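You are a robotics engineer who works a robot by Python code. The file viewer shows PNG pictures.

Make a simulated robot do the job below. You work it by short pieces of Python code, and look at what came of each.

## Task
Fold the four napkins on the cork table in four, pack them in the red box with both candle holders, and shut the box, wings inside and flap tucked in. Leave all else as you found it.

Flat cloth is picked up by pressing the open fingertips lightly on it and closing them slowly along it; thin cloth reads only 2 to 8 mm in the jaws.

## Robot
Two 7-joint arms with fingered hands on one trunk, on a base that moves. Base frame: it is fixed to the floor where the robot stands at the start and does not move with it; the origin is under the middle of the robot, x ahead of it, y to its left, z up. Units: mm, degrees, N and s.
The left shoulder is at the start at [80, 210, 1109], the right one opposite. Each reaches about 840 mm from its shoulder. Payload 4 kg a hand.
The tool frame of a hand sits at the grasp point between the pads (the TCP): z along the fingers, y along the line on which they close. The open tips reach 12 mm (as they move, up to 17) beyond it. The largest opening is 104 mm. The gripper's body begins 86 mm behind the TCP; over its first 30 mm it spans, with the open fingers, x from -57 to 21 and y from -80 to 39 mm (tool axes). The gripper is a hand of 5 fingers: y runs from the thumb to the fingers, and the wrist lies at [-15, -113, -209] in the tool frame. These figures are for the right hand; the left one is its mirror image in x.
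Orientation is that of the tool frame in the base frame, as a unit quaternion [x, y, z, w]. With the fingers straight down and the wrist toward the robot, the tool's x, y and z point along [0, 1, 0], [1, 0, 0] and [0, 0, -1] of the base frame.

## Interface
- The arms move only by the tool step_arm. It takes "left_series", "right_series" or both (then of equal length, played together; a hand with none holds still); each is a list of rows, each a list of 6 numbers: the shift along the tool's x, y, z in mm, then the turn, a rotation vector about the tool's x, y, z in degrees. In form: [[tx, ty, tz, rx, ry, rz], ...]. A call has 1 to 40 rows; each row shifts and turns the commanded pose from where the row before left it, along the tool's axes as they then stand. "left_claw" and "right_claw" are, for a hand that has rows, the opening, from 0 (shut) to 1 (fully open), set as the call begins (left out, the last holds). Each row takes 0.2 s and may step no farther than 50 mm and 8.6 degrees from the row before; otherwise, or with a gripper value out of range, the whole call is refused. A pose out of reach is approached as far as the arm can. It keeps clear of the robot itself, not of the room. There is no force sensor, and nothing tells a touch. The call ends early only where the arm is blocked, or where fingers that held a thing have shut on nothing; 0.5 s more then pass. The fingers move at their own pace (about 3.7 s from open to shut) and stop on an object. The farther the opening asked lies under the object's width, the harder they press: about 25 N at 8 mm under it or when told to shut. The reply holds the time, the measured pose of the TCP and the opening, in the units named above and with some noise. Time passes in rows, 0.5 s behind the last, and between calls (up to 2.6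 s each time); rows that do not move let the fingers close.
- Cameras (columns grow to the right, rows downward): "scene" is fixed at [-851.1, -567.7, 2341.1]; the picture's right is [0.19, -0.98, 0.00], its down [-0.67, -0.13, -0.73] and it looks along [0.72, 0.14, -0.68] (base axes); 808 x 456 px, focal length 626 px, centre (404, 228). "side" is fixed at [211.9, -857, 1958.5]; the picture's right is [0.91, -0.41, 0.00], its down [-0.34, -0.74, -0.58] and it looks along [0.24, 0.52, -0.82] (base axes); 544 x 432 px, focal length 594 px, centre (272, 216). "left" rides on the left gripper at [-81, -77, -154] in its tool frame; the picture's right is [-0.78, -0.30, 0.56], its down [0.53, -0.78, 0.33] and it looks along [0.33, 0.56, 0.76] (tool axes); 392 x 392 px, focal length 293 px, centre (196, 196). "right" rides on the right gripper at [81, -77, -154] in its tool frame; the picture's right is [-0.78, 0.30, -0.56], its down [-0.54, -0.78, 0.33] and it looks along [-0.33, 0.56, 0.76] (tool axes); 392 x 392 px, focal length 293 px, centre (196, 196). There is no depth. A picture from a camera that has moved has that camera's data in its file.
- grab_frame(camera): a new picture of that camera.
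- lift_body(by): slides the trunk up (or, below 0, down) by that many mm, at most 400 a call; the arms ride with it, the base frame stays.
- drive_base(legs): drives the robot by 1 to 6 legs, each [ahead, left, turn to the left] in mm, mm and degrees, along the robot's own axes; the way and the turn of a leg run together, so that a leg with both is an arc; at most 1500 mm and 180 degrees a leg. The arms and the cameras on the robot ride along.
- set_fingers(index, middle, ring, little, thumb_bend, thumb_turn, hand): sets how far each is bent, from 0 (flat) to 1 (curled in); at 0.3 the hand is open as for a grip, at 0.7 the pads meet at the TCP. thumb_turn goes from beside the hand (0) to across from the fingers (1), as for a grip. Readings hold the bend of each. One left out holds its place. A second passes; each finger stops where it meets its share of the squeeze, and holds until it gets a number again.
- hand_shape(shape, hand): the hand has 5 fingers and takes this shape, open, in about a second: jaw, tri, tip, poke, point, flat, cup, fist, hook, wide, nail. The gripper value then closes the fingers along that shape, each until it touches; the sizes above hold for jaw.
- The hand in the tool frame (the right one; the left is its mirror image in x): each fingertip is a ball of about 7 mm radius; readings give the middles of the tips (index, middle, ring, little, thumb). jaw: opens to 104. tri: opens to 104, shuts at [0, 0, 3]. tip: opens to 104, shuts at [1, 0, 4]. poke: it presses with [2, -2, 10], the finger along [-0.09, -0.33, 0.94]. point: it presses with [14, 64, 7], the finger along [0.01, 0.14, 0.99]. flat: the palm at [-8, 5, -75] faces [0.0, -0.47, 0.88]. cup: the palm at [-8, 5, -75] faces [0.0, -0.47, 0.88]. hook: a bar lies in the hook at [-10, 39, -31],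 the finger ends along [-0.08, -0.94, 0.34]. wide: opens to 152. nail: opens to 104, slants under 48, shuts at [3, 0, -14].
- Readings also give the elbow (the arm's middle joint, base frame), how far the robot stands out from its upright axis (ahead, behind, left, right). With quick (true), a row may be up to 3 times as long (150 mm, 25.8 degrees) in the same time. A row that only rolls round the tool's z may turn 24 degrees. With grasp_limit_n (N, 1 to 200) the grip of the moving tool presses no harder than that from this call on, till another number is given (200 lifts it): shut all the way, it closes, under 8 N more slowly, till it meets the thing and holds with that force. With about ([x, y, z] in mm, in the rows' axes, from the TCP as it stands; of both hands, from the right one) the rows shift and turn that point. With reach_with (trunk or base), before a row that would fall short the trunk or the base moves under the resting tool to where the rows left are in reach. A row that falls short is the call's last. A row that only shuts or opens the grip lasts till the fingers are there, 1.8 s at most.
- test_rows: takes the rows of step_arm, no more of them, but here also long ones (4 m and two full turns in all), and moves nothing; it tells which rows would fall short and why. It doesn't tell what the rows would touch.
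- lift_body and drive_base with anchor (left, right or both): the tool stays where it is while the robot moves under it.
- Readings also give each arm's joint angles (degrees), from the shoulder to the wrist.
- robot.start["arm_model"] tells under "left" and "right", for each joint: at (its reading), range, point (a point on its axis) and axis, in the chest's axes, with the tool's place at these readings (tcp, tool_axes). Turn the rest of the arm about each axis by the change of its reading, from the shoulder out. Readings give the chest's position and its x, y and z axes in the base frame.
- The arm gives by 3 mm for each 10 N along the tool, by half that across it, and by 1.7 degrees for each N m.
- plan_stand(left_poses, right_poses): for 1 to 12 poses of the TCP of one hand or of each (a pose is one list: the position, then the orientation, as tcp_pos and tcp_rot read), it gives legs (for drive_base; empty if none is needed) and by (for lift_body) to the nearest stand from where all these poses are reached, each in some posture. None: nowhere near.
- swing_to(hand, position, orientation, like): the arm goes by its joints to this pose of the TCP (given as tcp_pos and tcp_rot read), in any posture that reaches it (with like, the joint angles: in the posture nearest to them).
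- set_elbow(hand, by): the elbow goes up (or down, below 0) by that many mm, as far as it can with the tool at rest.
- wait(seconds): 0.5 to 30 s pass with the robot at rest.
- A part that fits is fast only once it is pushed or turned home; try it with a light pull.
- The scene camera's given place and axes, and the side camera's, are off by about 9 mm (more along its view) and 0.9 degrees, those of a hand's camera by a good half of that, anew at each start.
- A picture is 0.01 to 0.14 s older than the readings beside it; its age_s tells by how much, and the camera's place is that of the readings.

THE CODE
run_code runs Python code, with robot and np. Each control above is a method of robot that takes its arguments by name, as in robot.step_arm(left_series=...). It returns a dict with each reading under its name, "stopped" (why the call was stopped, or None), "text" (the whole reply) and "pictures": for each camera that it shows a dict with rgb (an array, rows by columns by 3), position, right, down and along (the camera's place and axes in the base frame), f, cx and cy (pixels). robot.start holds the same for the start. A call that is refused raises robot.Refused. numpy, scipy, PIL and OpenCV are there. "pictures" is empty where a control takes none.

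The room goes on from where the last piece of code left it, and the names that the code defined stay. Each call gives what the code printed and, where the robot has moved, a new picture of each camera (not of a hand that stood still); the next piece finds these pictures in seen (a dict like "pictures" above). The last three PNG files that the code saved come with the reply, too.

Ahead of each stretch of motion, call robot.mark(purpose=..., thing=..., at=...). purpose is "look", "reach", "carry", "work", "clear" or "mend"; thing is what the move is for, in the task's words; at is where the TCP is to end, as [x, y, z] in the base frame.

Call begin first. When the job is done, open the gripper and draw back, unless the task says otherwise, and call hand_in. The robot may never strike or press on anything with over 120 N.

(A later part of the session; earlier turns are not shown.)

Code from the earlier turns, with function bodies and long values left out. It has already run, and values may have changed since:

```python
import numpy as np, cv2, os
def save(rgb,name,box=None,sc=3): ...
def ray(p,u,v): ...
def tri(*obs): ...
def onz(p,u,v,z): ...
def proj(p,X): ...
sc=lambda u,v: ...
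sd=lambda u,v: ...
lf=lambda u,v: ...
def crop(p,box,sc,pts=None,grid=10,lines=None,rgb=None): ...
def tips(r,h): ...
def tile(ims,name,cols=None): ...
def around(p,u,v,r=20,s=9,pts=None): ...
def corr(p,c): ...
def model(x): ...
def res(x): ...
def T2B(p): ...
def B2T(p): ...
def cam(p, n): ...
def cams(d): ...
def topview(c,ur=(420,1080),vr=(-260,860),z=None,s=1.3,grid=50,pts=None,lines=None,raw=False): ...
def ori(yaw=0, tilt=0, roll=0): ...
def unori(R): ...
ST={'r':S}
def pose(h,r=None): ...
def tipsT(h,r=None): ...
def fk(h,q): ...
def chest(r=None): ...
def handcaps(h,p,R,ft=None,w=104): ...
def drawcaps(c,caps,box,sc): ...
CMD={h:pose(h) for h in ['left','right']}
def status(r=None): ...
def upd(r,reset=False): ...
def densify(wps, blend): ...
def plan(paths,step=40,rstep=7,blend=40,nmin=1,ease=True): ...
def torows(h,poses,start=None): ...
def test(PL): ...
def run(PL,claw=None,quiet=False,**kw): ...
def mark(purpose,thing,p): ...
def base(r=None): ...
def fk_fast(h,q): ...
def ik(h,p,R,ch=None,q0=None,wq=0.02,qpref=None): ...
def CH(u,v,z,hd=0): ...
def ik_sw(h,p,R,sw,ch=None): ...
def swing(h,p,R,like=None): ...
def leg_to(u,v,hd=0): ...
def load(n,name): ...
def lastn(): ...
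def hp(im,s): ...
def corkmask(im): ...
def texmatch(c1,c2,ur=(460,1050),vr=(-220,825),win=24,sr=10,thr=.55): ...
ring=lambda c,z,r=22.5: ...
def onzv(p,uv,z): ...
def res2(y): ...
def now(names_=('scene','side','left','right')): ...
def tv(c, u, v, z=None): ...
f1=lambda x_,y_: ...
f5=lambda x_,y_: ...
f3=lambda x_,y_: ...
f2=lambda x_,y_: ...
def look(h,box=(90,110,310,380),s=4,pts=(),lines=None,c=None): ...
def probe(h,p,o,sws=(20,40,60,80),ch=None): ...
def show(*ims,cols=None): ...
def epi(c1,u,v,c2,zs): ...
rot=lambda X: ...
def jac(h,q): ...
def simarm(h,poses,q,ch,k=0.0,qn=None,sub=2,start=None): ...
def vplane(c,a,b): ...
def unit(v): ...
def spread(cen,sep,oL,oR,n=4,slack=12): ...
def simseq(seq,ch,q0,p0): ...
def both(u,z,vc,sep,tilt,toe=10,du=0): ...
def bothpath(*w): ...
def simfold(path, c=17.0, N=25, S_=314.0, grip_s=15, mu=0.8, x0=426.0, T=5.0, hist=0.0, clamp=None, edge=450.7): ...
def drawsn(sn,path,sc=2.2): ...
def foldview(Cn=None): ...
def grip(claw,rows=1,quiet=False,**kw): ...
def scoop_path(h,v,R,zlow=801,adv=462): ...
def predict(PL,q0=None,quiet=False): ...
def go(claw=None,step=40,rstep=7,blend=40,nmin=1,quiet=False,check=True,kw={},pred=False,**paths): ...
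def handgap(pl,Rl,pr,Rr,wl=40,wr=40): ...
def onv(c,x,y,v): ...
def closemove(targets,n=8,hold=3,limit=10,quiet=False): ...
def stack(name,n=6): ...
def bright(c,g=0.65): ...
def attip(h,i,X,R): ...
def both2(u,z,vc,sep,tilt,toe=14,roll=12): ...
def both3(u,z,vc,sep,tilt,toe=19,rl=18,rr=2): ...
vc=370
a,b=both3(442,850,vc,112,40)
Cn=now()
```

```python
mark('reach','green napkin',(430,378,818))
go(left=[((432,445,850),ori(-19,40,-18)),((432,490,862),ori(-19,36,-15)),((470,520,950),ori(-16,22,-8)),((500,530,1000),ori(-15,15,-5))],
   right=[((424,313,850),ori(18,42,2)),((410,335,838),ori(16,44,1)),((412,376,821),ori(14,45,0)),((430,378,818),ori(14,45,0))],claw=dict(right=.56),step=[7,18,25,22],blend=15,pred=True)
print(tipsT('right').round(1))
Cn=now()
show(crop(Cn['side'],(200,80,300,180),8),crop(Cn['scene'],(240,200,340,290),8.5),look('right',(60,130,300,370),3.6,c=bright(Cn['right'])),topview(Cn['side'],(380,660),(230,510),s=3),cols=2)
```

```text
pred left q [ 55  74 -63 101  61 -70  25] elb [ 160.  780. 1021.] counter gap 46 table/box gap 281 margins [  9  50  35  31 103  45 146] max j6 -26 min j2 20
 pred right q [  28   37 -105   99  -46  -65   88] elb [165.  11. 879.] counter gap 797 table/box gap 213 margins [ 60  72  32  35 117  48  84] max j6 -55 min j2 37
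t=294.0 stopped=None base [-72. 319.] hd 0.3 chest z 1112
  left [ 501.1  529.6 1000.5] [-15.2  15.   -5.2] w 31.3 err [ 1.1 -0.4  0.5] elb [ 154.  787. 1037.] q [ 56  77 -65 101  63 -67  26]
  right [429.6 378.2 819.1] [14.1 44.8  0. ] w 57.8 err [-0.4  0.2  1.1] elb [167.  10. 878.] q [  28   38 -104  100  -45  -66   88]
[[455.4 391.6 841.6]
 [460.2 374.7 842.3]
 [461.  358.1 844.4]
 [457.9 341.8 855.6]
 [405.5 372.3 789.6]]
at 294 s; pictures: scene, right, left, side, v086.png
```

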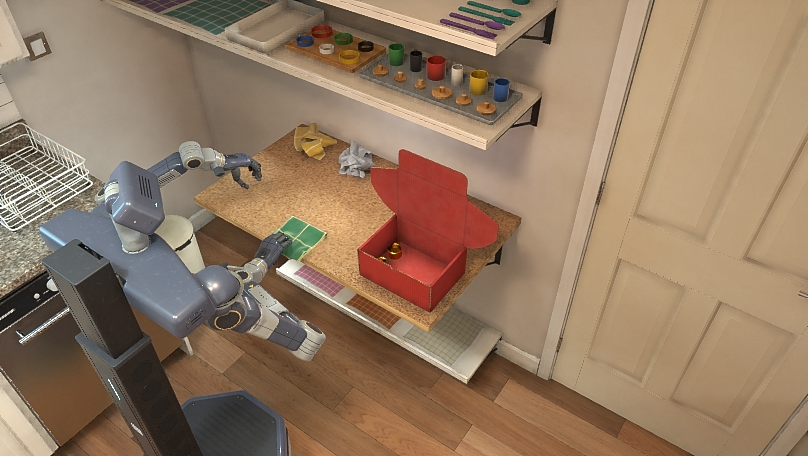

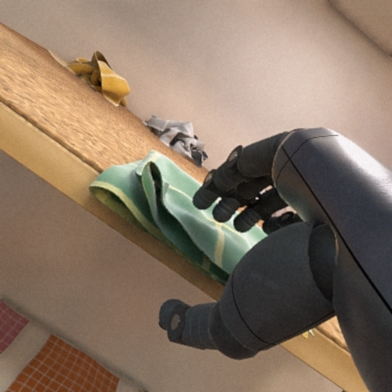

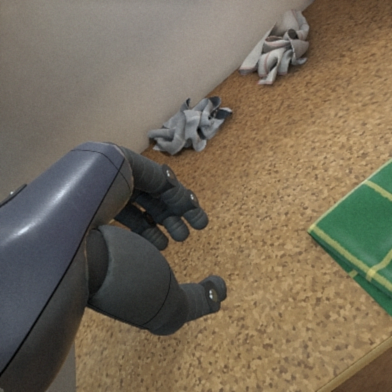

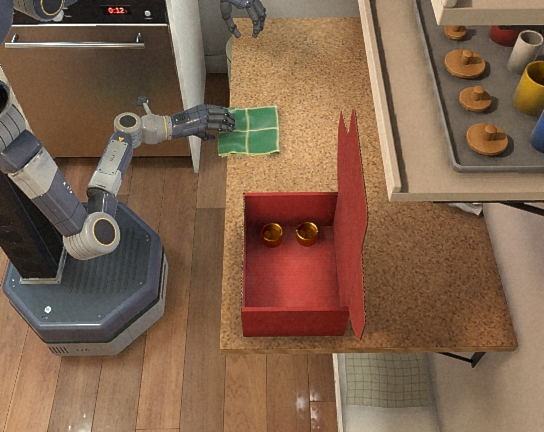

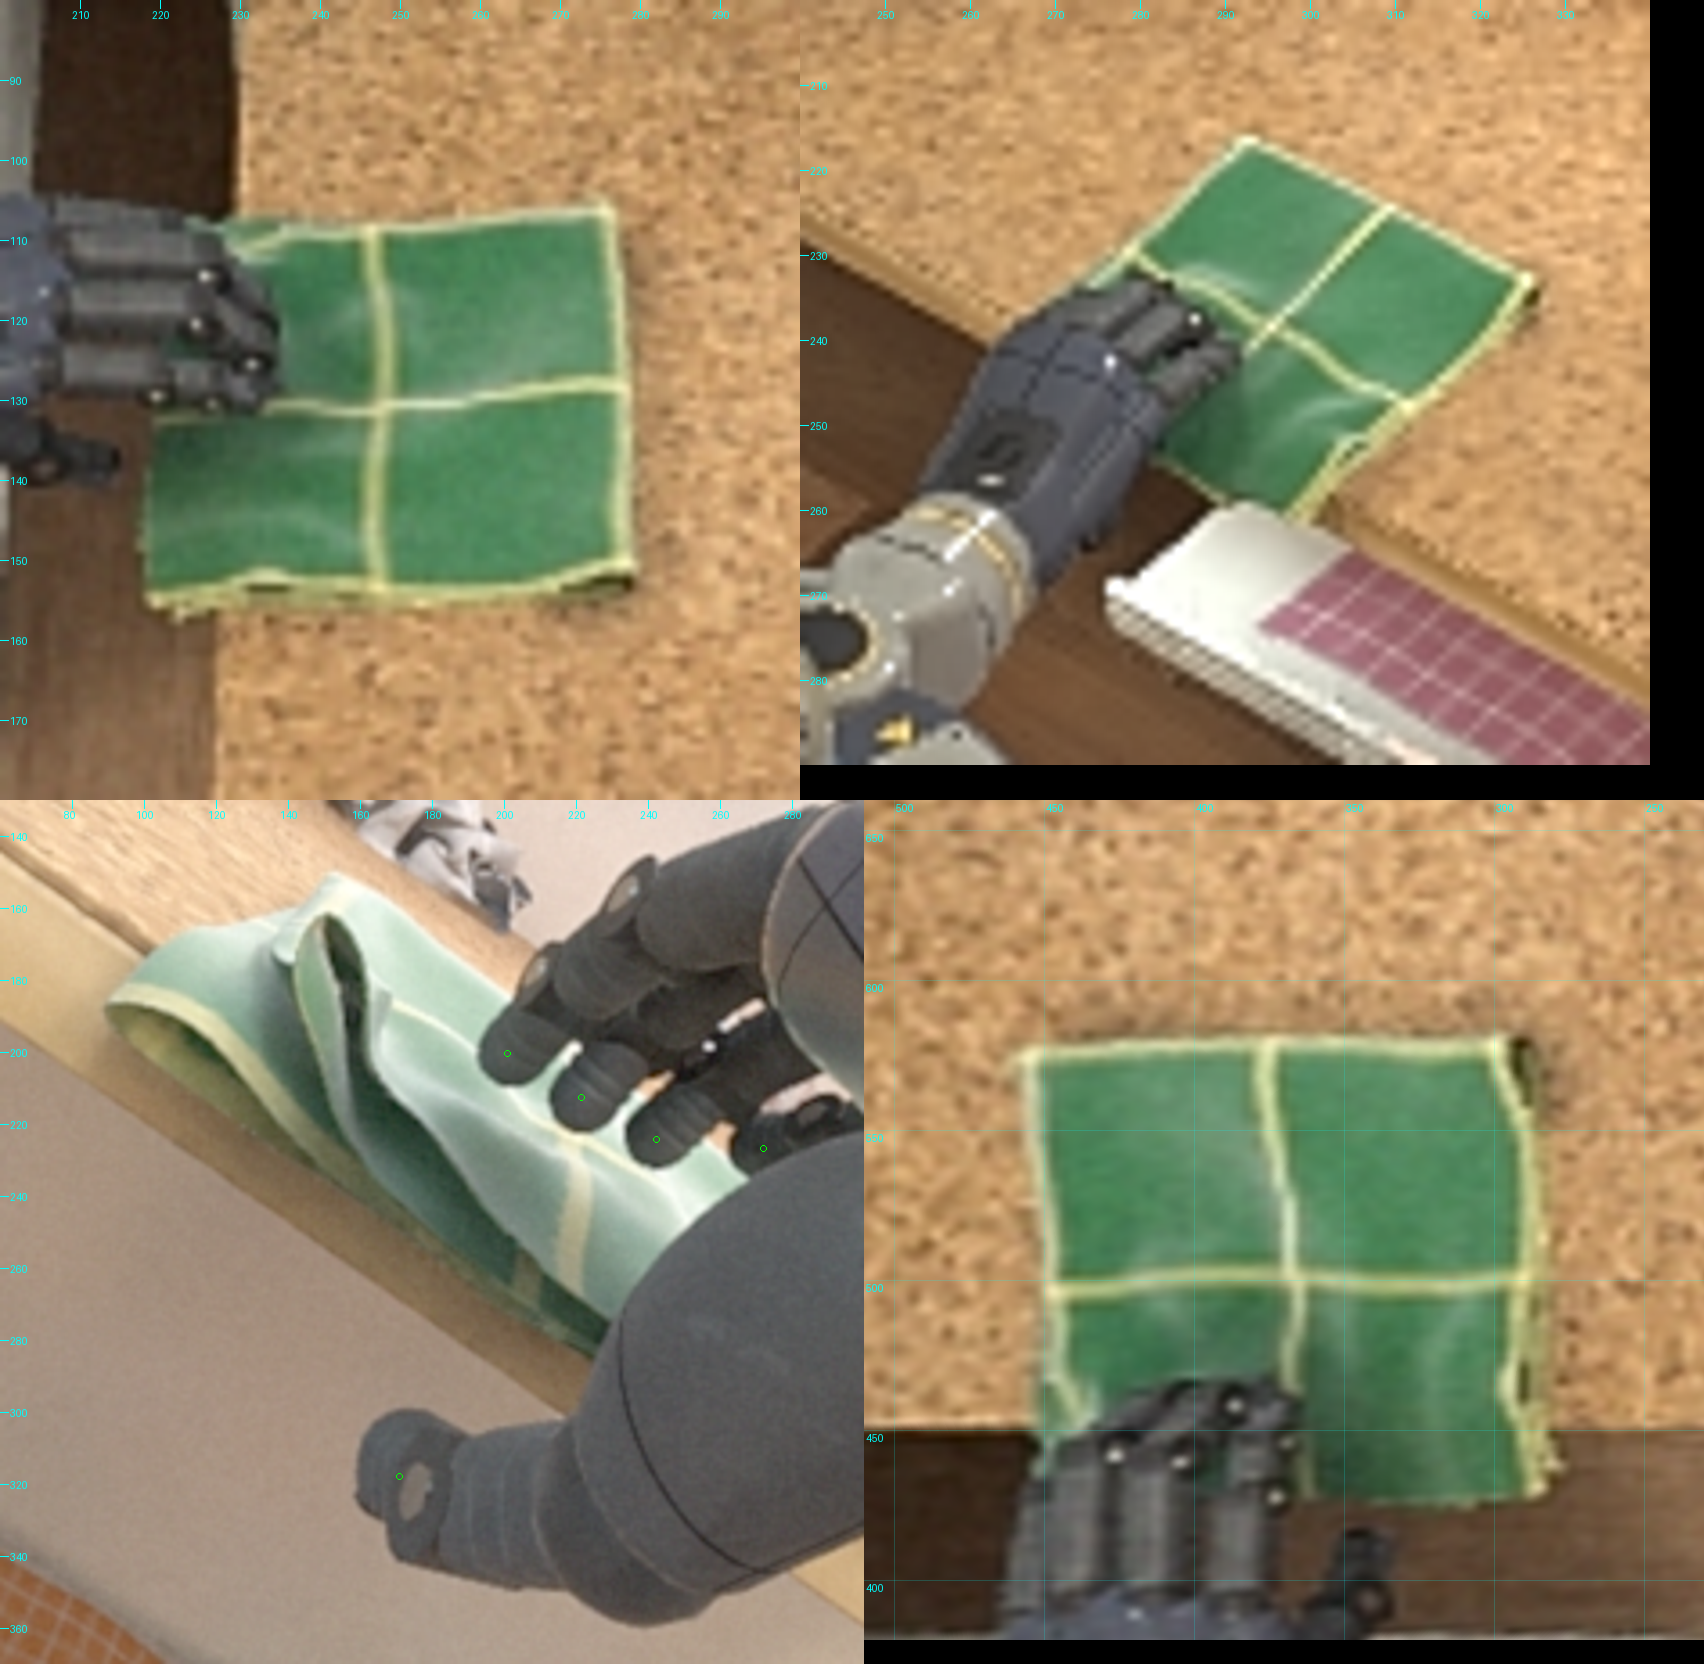

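```python
mark('reach','green napkin',(445,372,829))
go(right=[((463,372,818.5),ori(14,45))],step=12,quiet=True)
print(tipsT('right').round(1))
closemove({'right':((445,372,829),ori(14,45))},n=9,hold=3)
print(tipsT('right').round(1))
Cn=now()
show(crop(Cn['side'],(200,80,300,180),8),look('right',(60,130,300,370),3.6,c=bright(Cn['right'])))
BOXW={'front':((499.5,-201,819),(503,77,939)),'left':((499.5,67,819),(703,77,939)),'right':((499.5,-201,819),(703,-191,939)),'back':((700,-201,819),(703,77,939)),'lid':((703,-290,939),(725,175,1230)),'floor':((499,-201,800),(703,77,822))}
def boxgap(h,p,R,w=40):
    caps=handcaps(h,np.array(p,float),R,w=w);t=np.linspace(0,1,10)[:,None];out={}
    for k,(lo,hi) in BOXW.items():
        out[k]=round(min((np.linalg.norm(np.maximum(0,np.maximum(lo-(a+(b-a)*t),(a+(b-a)*t)-hi)),axis=1).min()-r) for a,b,r in caps))
    return out
W=[((600,-60,1115),ori(14,20)),((676,-89,1010),ori(14,30)),((676,-89,955),ori(14,30)),((640,-89,938),ori(14,20)),((605,-89,914),ori(14,8)),((578,-89,886),ori(14,-3))]
for p,R in W: print(p,boxgap('right',p,R,0))
print(boxgap('right',*W[-1],40))
simseq([('lift',dict(right=[((470,372,900),ori(14,35)),((535,360,990),ori(14,15)),((545,250,1115),ori(14,12))]+W[:1])),('in',dict(right=W[1:3])),('lay',dict(right=W[3:]))],chest(),{h:ST['r'][h+'_joint angles'] for h in CMD},dict(CMD));
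```

```text
[[488.3 386.  841.9]
 [493.1 369.  842.7]
 [493.9 352.4 844.8]
 [490.7 336.2 856.1]
 [438.5 366.6 789.9]]
t=298.2 stopped=None base [-72. 319.] hd 0.3 chest z 1113
  left [ 501.4  529.4 1000.4] [-15.2  15.2  -5.1] w 31.3 err [ 1.4 -0.6  0.4] elb [ 154.  787. 1037.] q [ 56  77 -66 101  63 -66  26]
  right [445.  371.9 832.3] [14.  45.2 -0.1] w 0.0 err [ 0.  -0.1  3.3] elb [173.   6. 885.] q [  28   40 -102  100  -43  -64   86]
[[451.5 380.4 832.9]
 [454.1 363.4 830.3]
 [450.8 345.8 832. ]
 [447.9 328.2 843. ]
 [440.4 370.6 822. ]]
(600, -60, 1115) {'front': 185, 'left': 203, 'right': 198, 'back': 187, 'lid': 68, 'floor': 279}
(676, -89, 1010) {'front': 138, 'left': 156, 'right': 98, 'back': 62, 'lid': 0, 'floor': 173}
(676, -89, 955) {'front': 86, 'left': 141, 'right': 60, 'back': 12, 'lid': 0, 'floor': 118}
(640, -89, 938) {'front': 80, 'left': 139, 'right': 55, 'back': 37, 'lid': 28, 'floor': 102}
(605, -89, 914) {'front': 52, 'left': 132, 'right': 53, 'back': 54, 'lid': 55, 'floor': 79}
(578, -89, 886) {'front': 30, 'left': 123, 'right': 50, 'back': 70, 'lid': 71, 'floor': 51}
{'front': 27, 'left': 123, 'right': 50, 'back': 67, 'lid': 71, 'floor': 50}
lift     right q [ 45  84 -33  57  65 -76 -17] elb [ 212 -102 1068] minz 892 maxv 45 marg [62 36 49 43 99 25 90] j6max -64 j2min 42
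in       right q [ 40  68 -30  42  70 -51 -44] elb [212 -65 984] minz 984 maxv -65 marg [ 62  41 114  40  94  41 128] j6max -51 j2min 68
lay      right q [ 44  71 -43  48  57 -76 -25] elb [ 202  -85 1000] minz 984 maxv -69 marg [ 63  53 104  42  96  39 131] j6max -53 j2min 68
at 298 s; pictures: scene, right, side, v087.png
```

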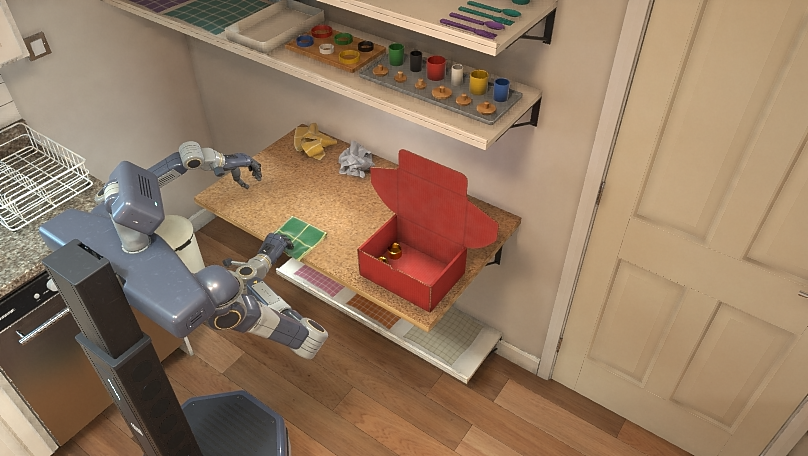

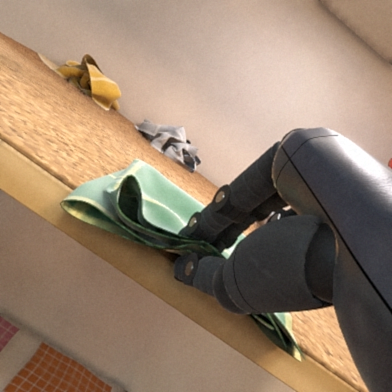

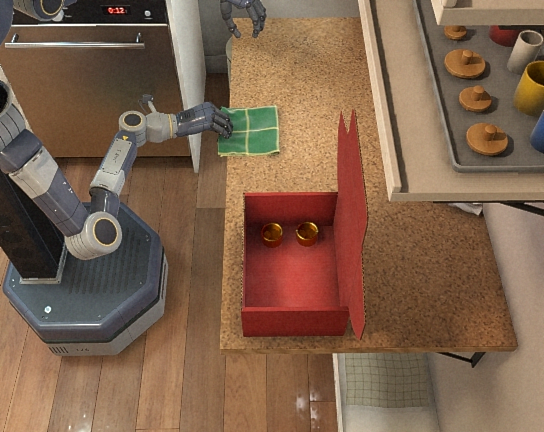

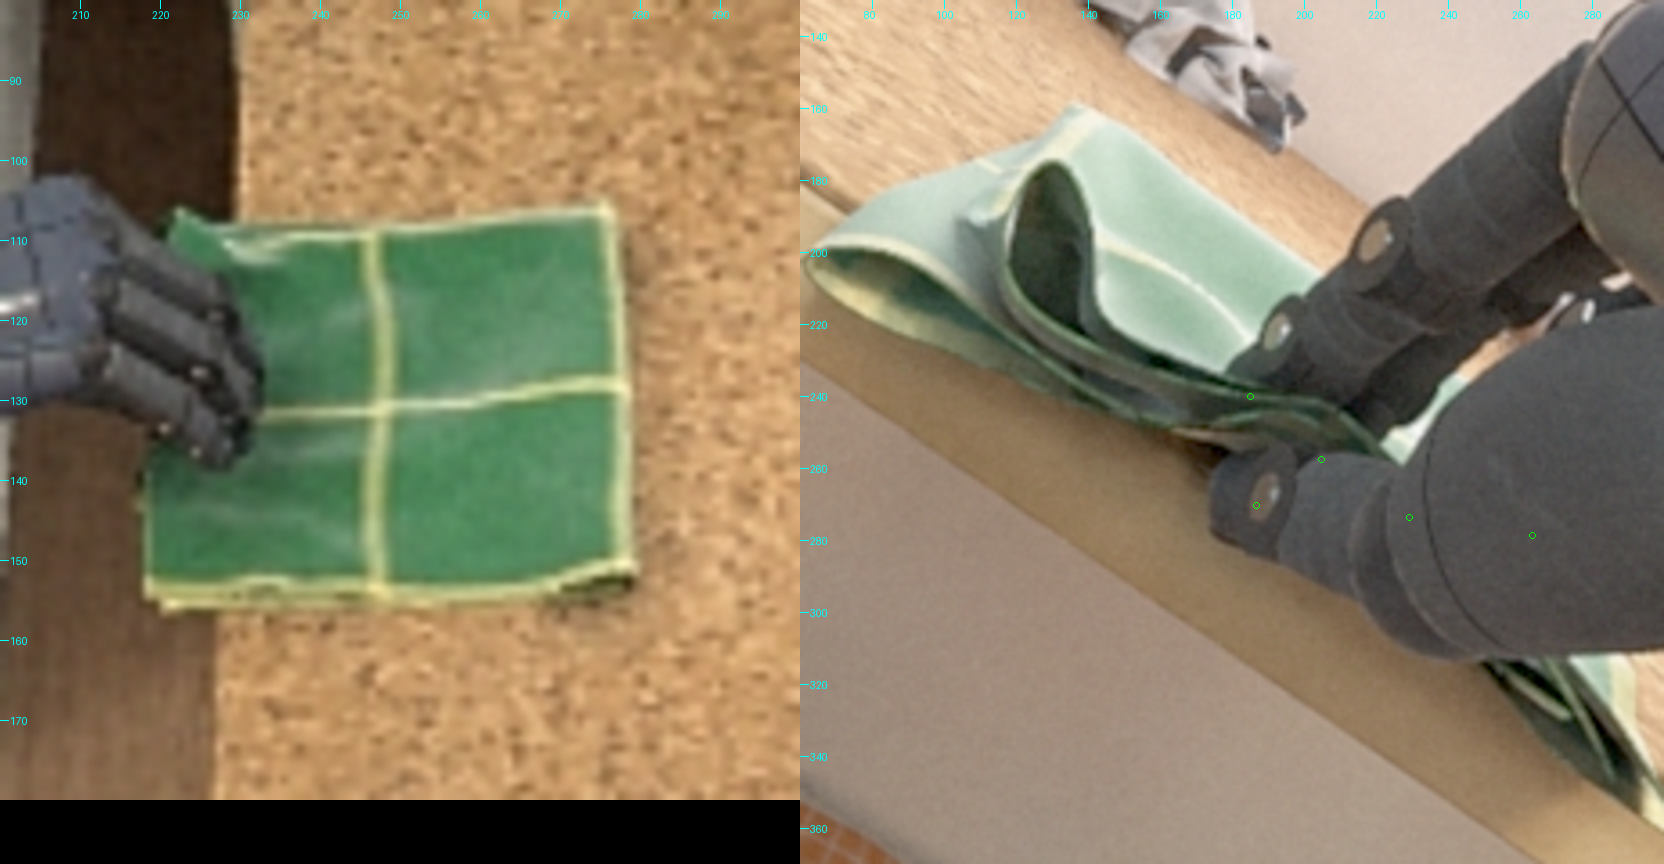

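```python
mark('carry','green napkin',(578,-89,886))
go(right=[((468,372,895),ori(14,38)),((530,365,975),ori(14,24)),((560,290,1075),ori(14,20)),((580,130,1115),ori(14,22))],step=[18,22,30,30],blend=40,pred=True)
Cn=now()
show(crop(Cn['side'],(220,60,340,220),5.5),crop(Cn['scene'],(300,160,420,290),6.5),look('right',(0,130,300,392),3,c=bright(Cn['right'])),crop(bright(Cn['left']),(200,0,392,200),4),cols=2)
```

```text
pred right q [ 37  83 -46  82  54 -76  16] elb [ 238.  -72. 1062.] counter gap 781 table/box gap 113 margins [ 70  41  46  43 110  36  87] max j6 -64 min j2 41
t=302.9 stopped=None base [-72. 319.] hd 0.3 chest z 1113
  left [ 501.5  529.  1000.4] [-15.2  15.2  -5.1] w 31.3 err [ 1.5 -1.   0.4] elb [ 153.  787. 1037.] q [ 57  77 -66 101  63 -66  26]
  right [ 579.9  129.8 1116.7] [14.1 21.7 -0.2] w 0.0 err [-0.1 -0.2  1.7] elb [ 240.  -72. 1062.] q [ 36  83 -45  82  53 -77  16]
at 303 s; pictures: scene, right, side, v088.png
```

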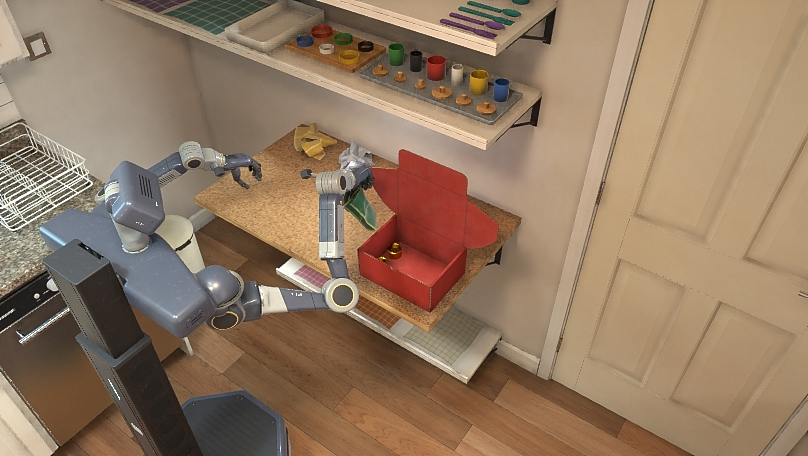

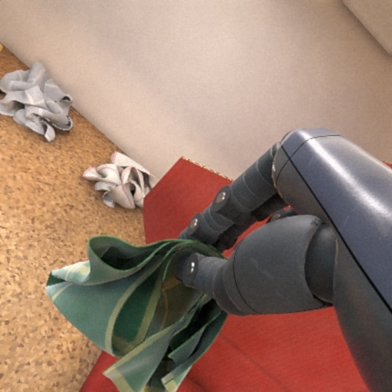

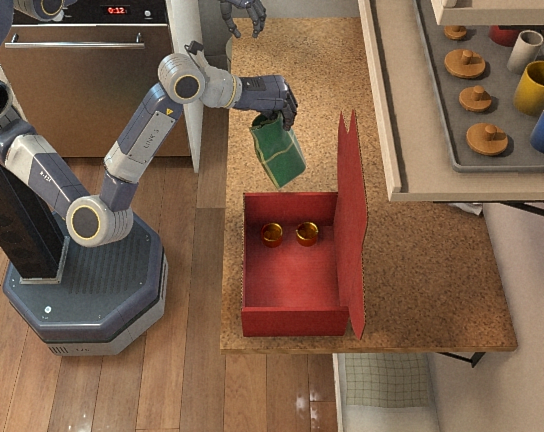

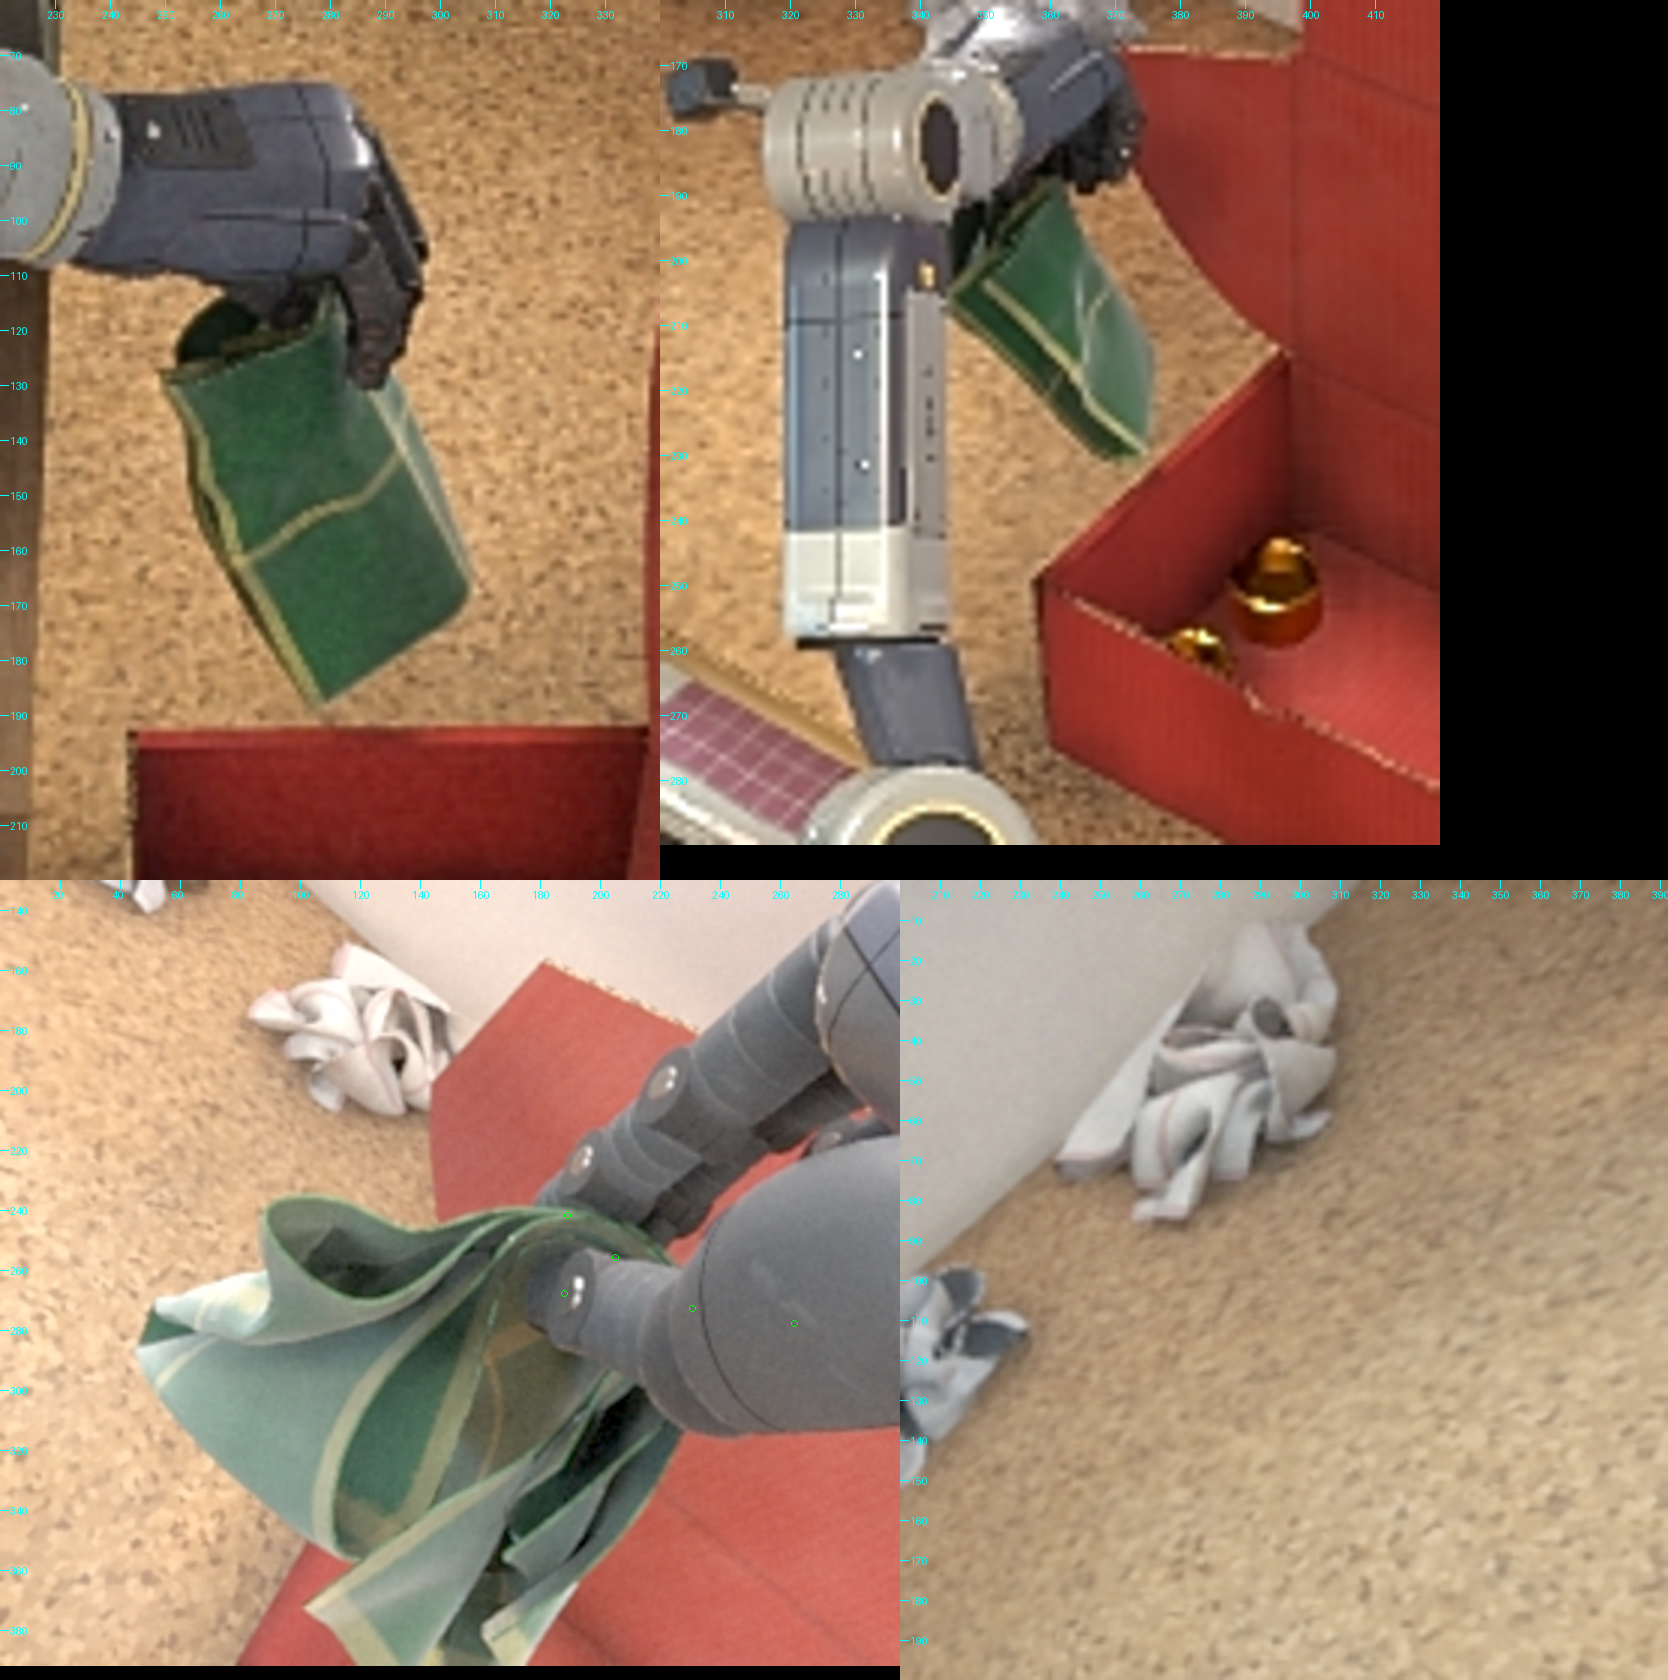

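```python
Cs={n:bright(stack(n,4),.7) for n in ('right','side','scene')}
Rr_,S_,Sc=Cs['right'],Cs['side'],Cs['scene']
show(crop(Rr_,(30,215,250,392),4.5,grid=20),crop(S_,(240,100,315,195),10,grid=5),crop(Sc,(330,175,390,240),14,grid=5),cols=2)
print('right flap top outer',tri((Rr_,163,378),(S_,252.5,129.5),(Sc,349.7,203.3)))
print('right flap top inner',tri((Rr_,102,372),(S_,249,128),(Sc,344.5,205)))
print('right flap bottom',tri((S_,279,187.5),(Sc,374,230)))
print('left bottom',tri((Rr_,50,270),(S_,303,150)),onz(Rr_,47,283,990),onz(Rr_,52,270,990))
print('left top',onz(Rr_,90,240,1115),onz(Rr_,111,353,1090),tri((Rr_,111,353),(S_,252.5,121)))
print('spine mid',tri((S_,293.5,142.5),(Sc,369,203.5)))
```

```text
right flap top outer (array([ 521.3,  112.7, 1095.2]), [0.6, 0.6, 0.0])
right flap top inner (array([ 516. ,  133.3, 1079.3]), [2.1, 2.0, 3.2])
right flap bottom (array([574.2,  66.6, 968.5]), [0.0, 0.0])
left bottom (array([630.2, 195.5, 937.2]), [1.5, 1.5]) [584.9 185.5 990. ] [596.2 190.  990. ]
left top [ 538.7  179.7 1115. ] [ 518.2  138.8 1090. ] (array([ 519.9,  139.4, 1090.3]), [1.8, 1.8])
spine mid (array([ 602.5,  109.7, 1047.8]), [8.2, 8.2])
at 304 s; pictures: v089.png
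```

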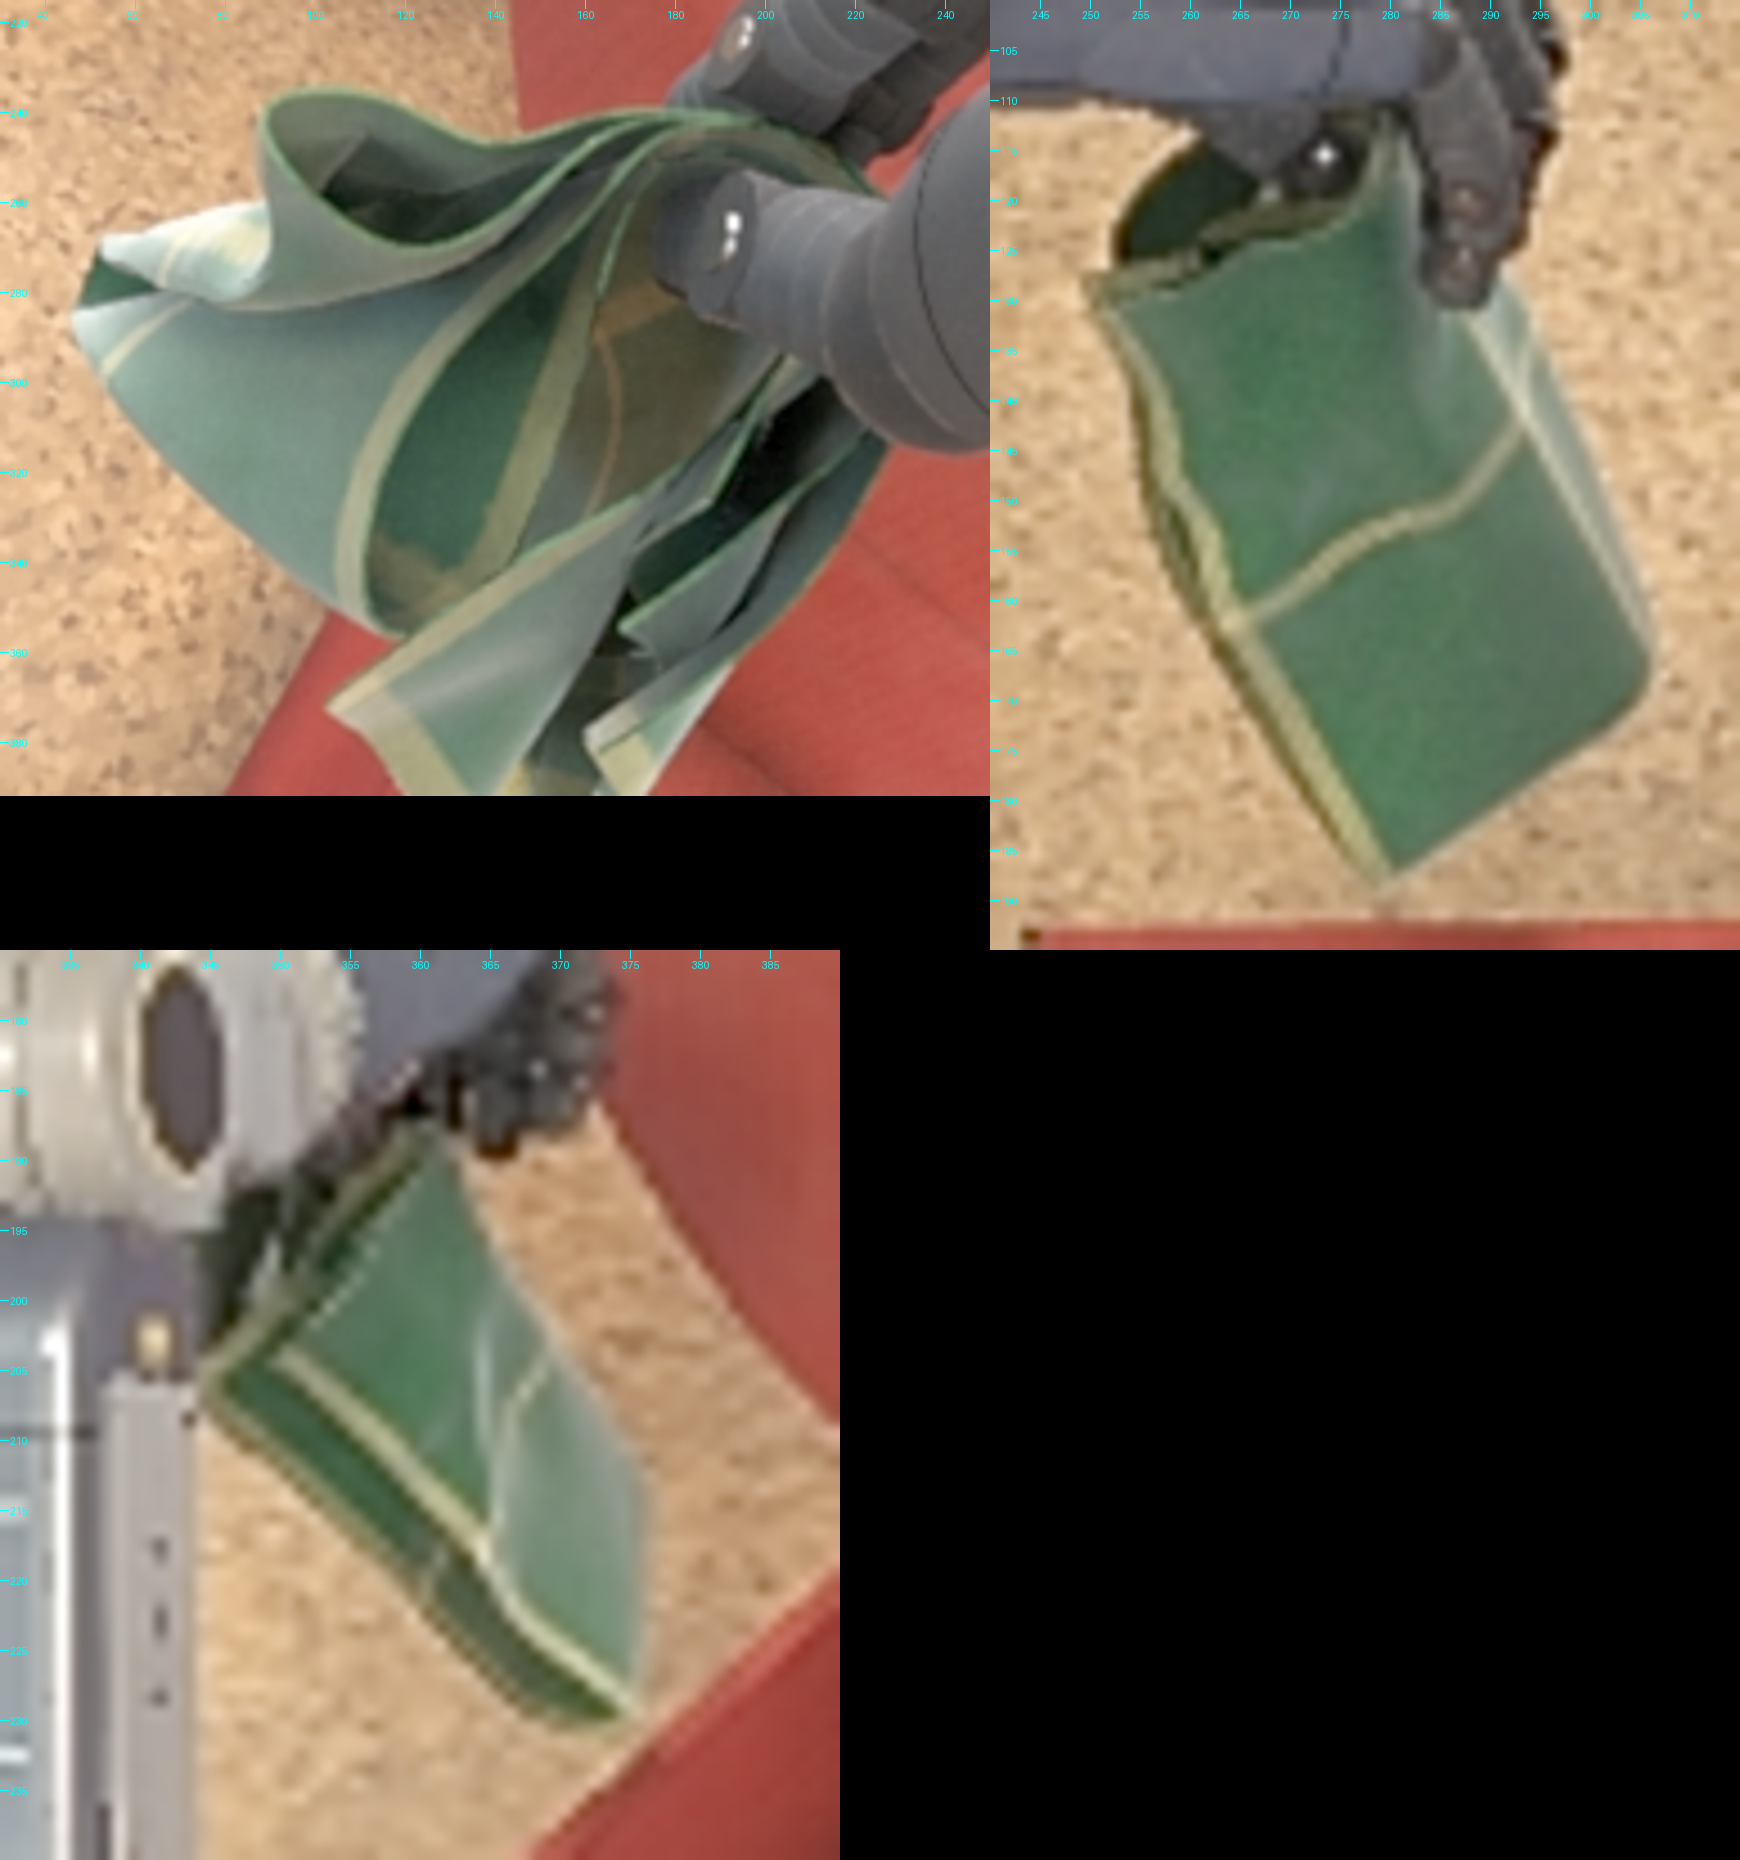

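```python
W=[((595,-89,1122),ori(12,14)),((590,-89,1020),ori(10,-4)),((564,-89,970),ori(10,-15))]
for p,R in W: print(p,boxgap('right',p,R,0))
go(right=W,step=[30,22,12],blend=35,pred=True)
Cn=now()
show(crop(Cn['side'],(220,160,350,340),5),crop(Cn['scene'],(340,190,480,320),6.5),look('right',(0,130,300,392),3,c=bright(Cn['right'])),cols=2)
```

```text
(595, -89, 1122) {'front': 189, 'left': 225, 'right': 191, 'back': 195, 'lid': 70, 'floor': 286}
(590, -89, 1020) {'front': 103, 'left': 159, 'right': 102, 'back': 118, 'lid': 59, 'floor': 185}
(564, -89, 970) {'front': 52, 'left': 141, 'right': 68, 'back': 97, 'lid': 73, 'floor': 133}
 pred right q [ 39  87 -50  36  62 -89 -19] elb [ 236.  -82. 1087.] counter gap 895 table/box gap 172 margins [ 61  33  97  34  97  26 153] max j6 -76 min j2 82
t=308.1 stopped=None base [-72. 319.] hd 0.3 chest z 1113
  left [ 501.5  528.4 1000.6] [-15.2  15.2  -5.1] w 31.3 err [ 1.5 -1.6  0.6] elb [ 153.  787. 1037.] q [ 57  77 -65 101  63 -66  26]
  right [564.  -90.1 971.7] [ 10.  -15.3   0. ] w 0.0 err [-0.  -1.1  1.7] elb [ 235.  -83. 1086.] q [ 39  88 -48  37  61 -90 -18]
at 308 s; pictures: scene, right, side, v090.png
```

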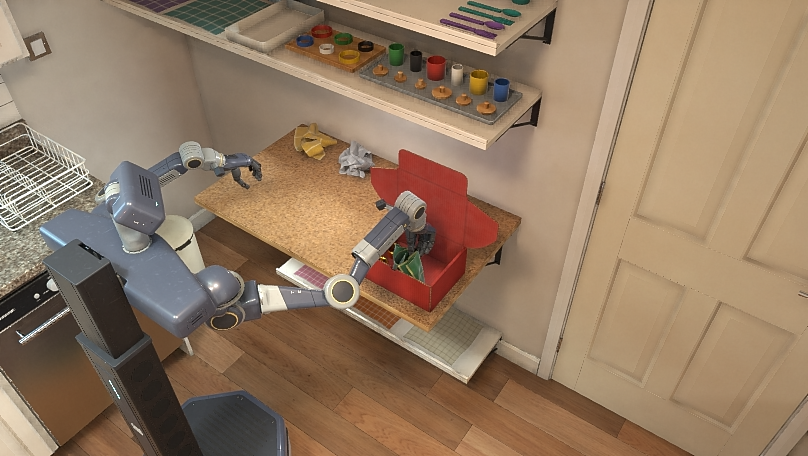

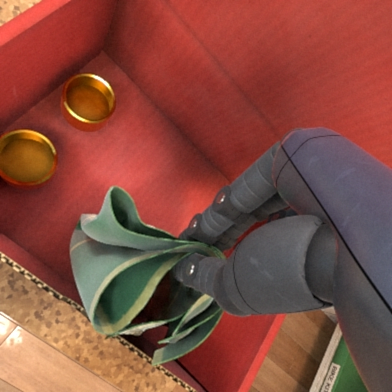

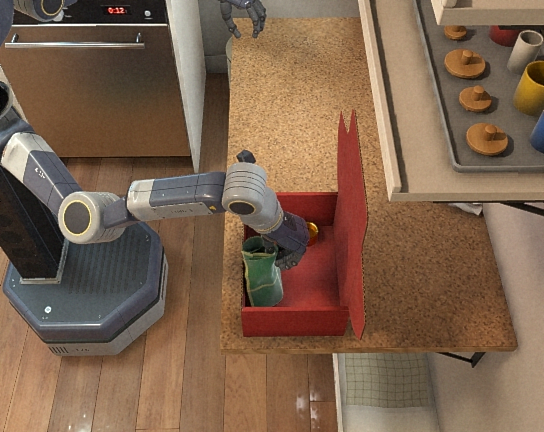

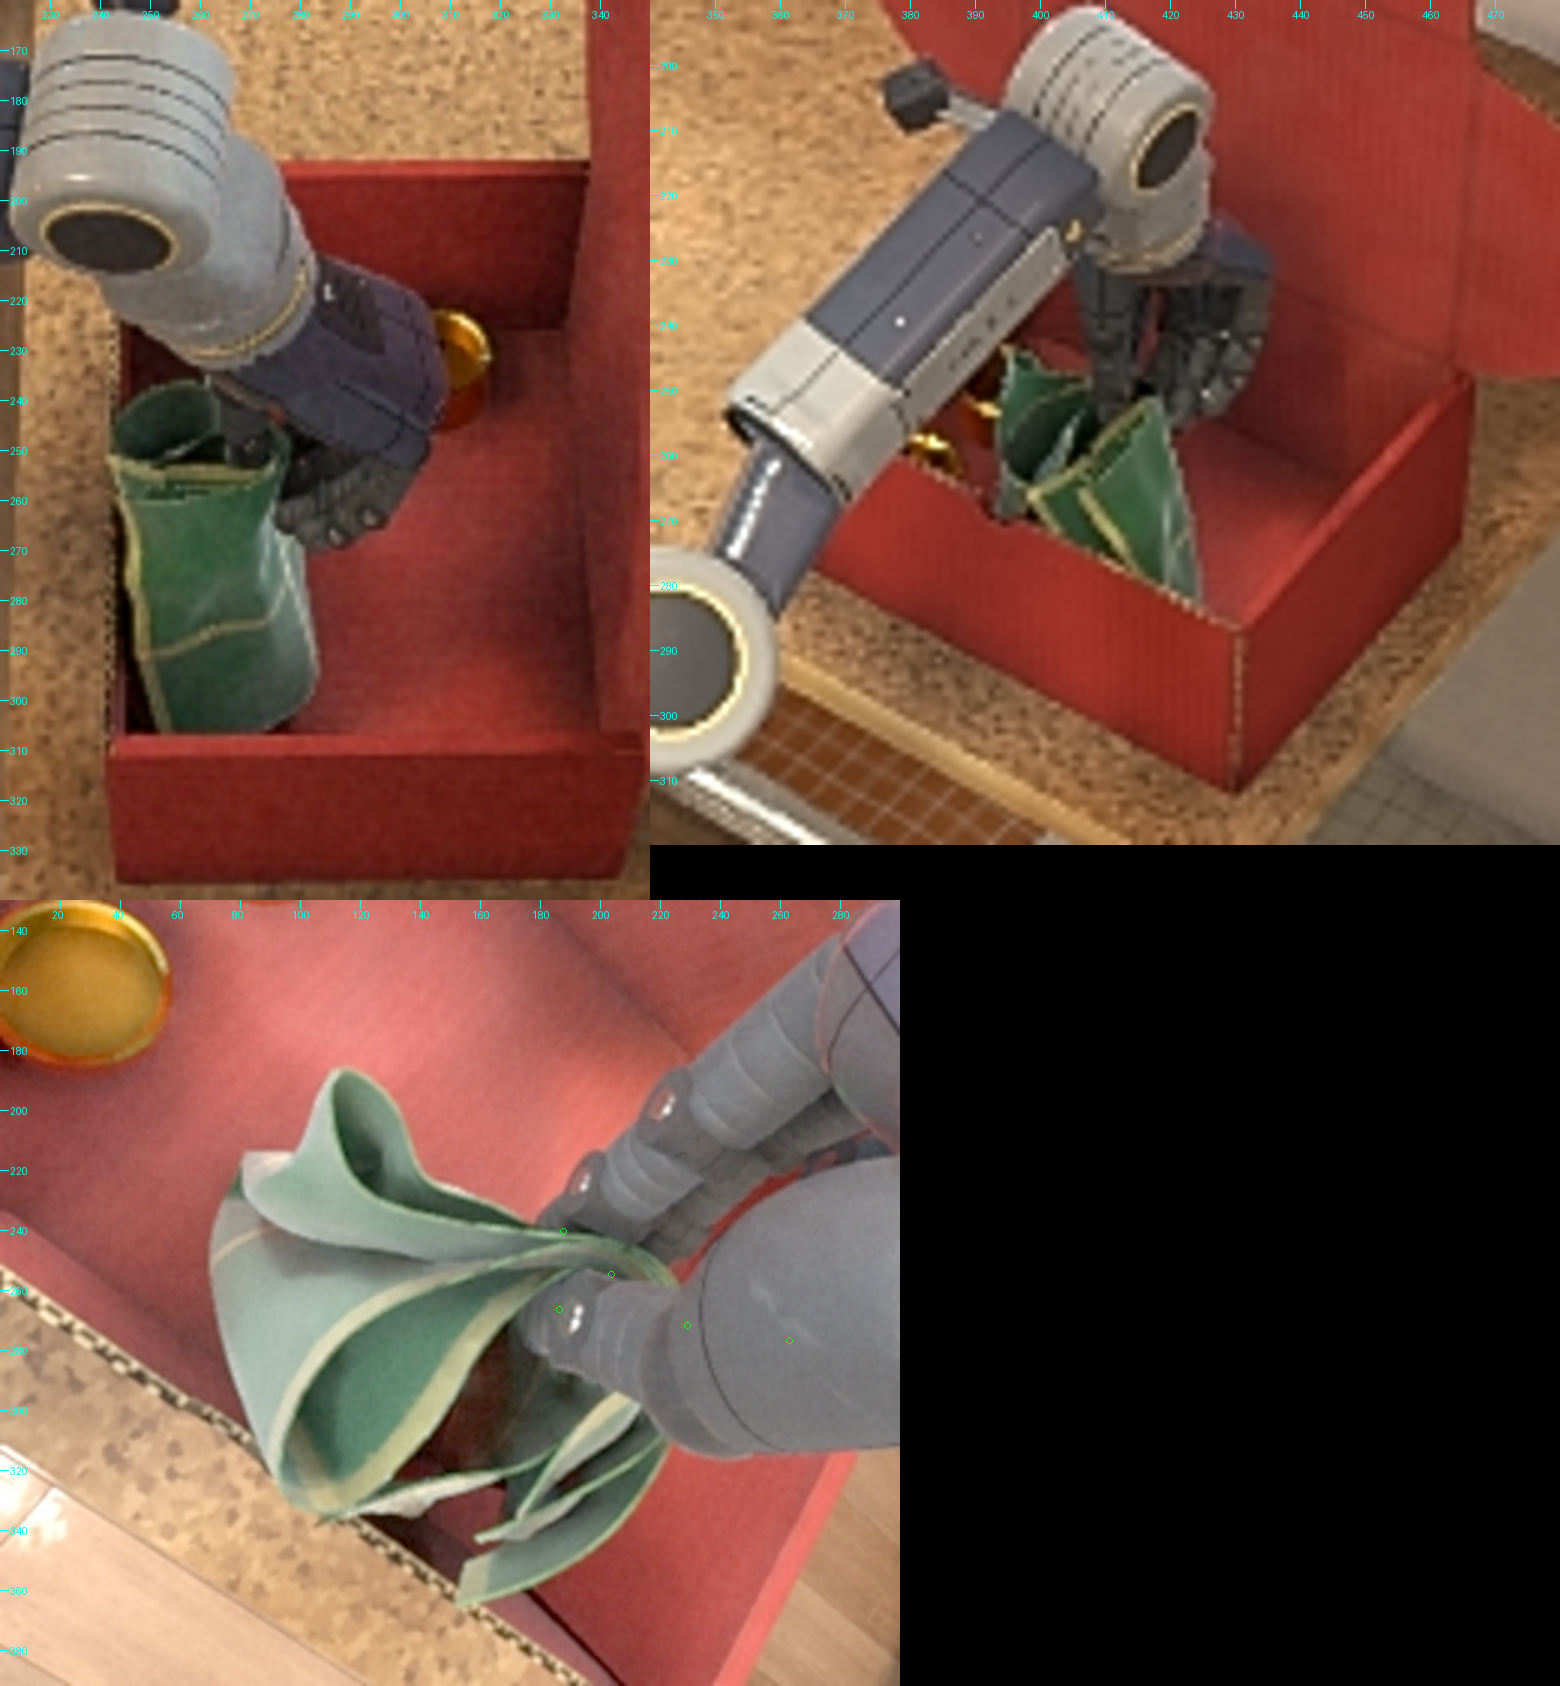

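```python
W=[((572,-89,948),ori(10,-15)),((615,-89,925),ori(8,-7)),((648,-89,888),ori(6,2))]
for p,R in W: print(p,boxgap('right',p,R,0))
go(right=W,step=12,blend=20,pred=True)
Cn=now()
show(crop(Cn['side'],(220,160,350,340),5),crop(Cn['scene'],(340,190,480,320),6.5),look('right',(0,130,300,392),3,c=bright(Cn['right'])),cols=2)
```

```text
(572, -89, 948) {'front': 52, 'left': 134, 'right': 58, 'back': 80, 'lid': 65, 'floor': 111}
(615, -89, 925) {'front': 76, 'left': 133, 'right': 53, 'back': 38, 'lid': 31, 'floor': 89}
(648, -89, 888) {'front': 86, 'left': 116, 'right': 47, 'back': 8, 'lid': 9, 'floor': 53}
 pred right q [ 35  77 -46  31  59 -62 -22] elb [ 240.  -63. 1033.] counter gap 880 table/box gap 158 margins [ 69  37  98  28 104  26 150] max j6 -62 min j2 77
t=312.2 stopped=None base [-72. 319.] hd 0.3 chest z 1112
  left [ 501.6  528.5 1000.5] [-15.2  15.2  -5.1] w 31.3 err [ 1.6 -1.5  0.5] elb [ 153.  787. 1037.] q [ 57  77 -65 101  63 -66  26]
  right [647.7 -89.3 890. ] [6.1 2.1 0. ] w 0.0 err [-0.3 -0.3  2. ] elb [ 236.  -68. 1033.] q [ 36  77 -47  32  60 -63 -21]
at 312 s; pictures: scene, right, side, v091.png
```

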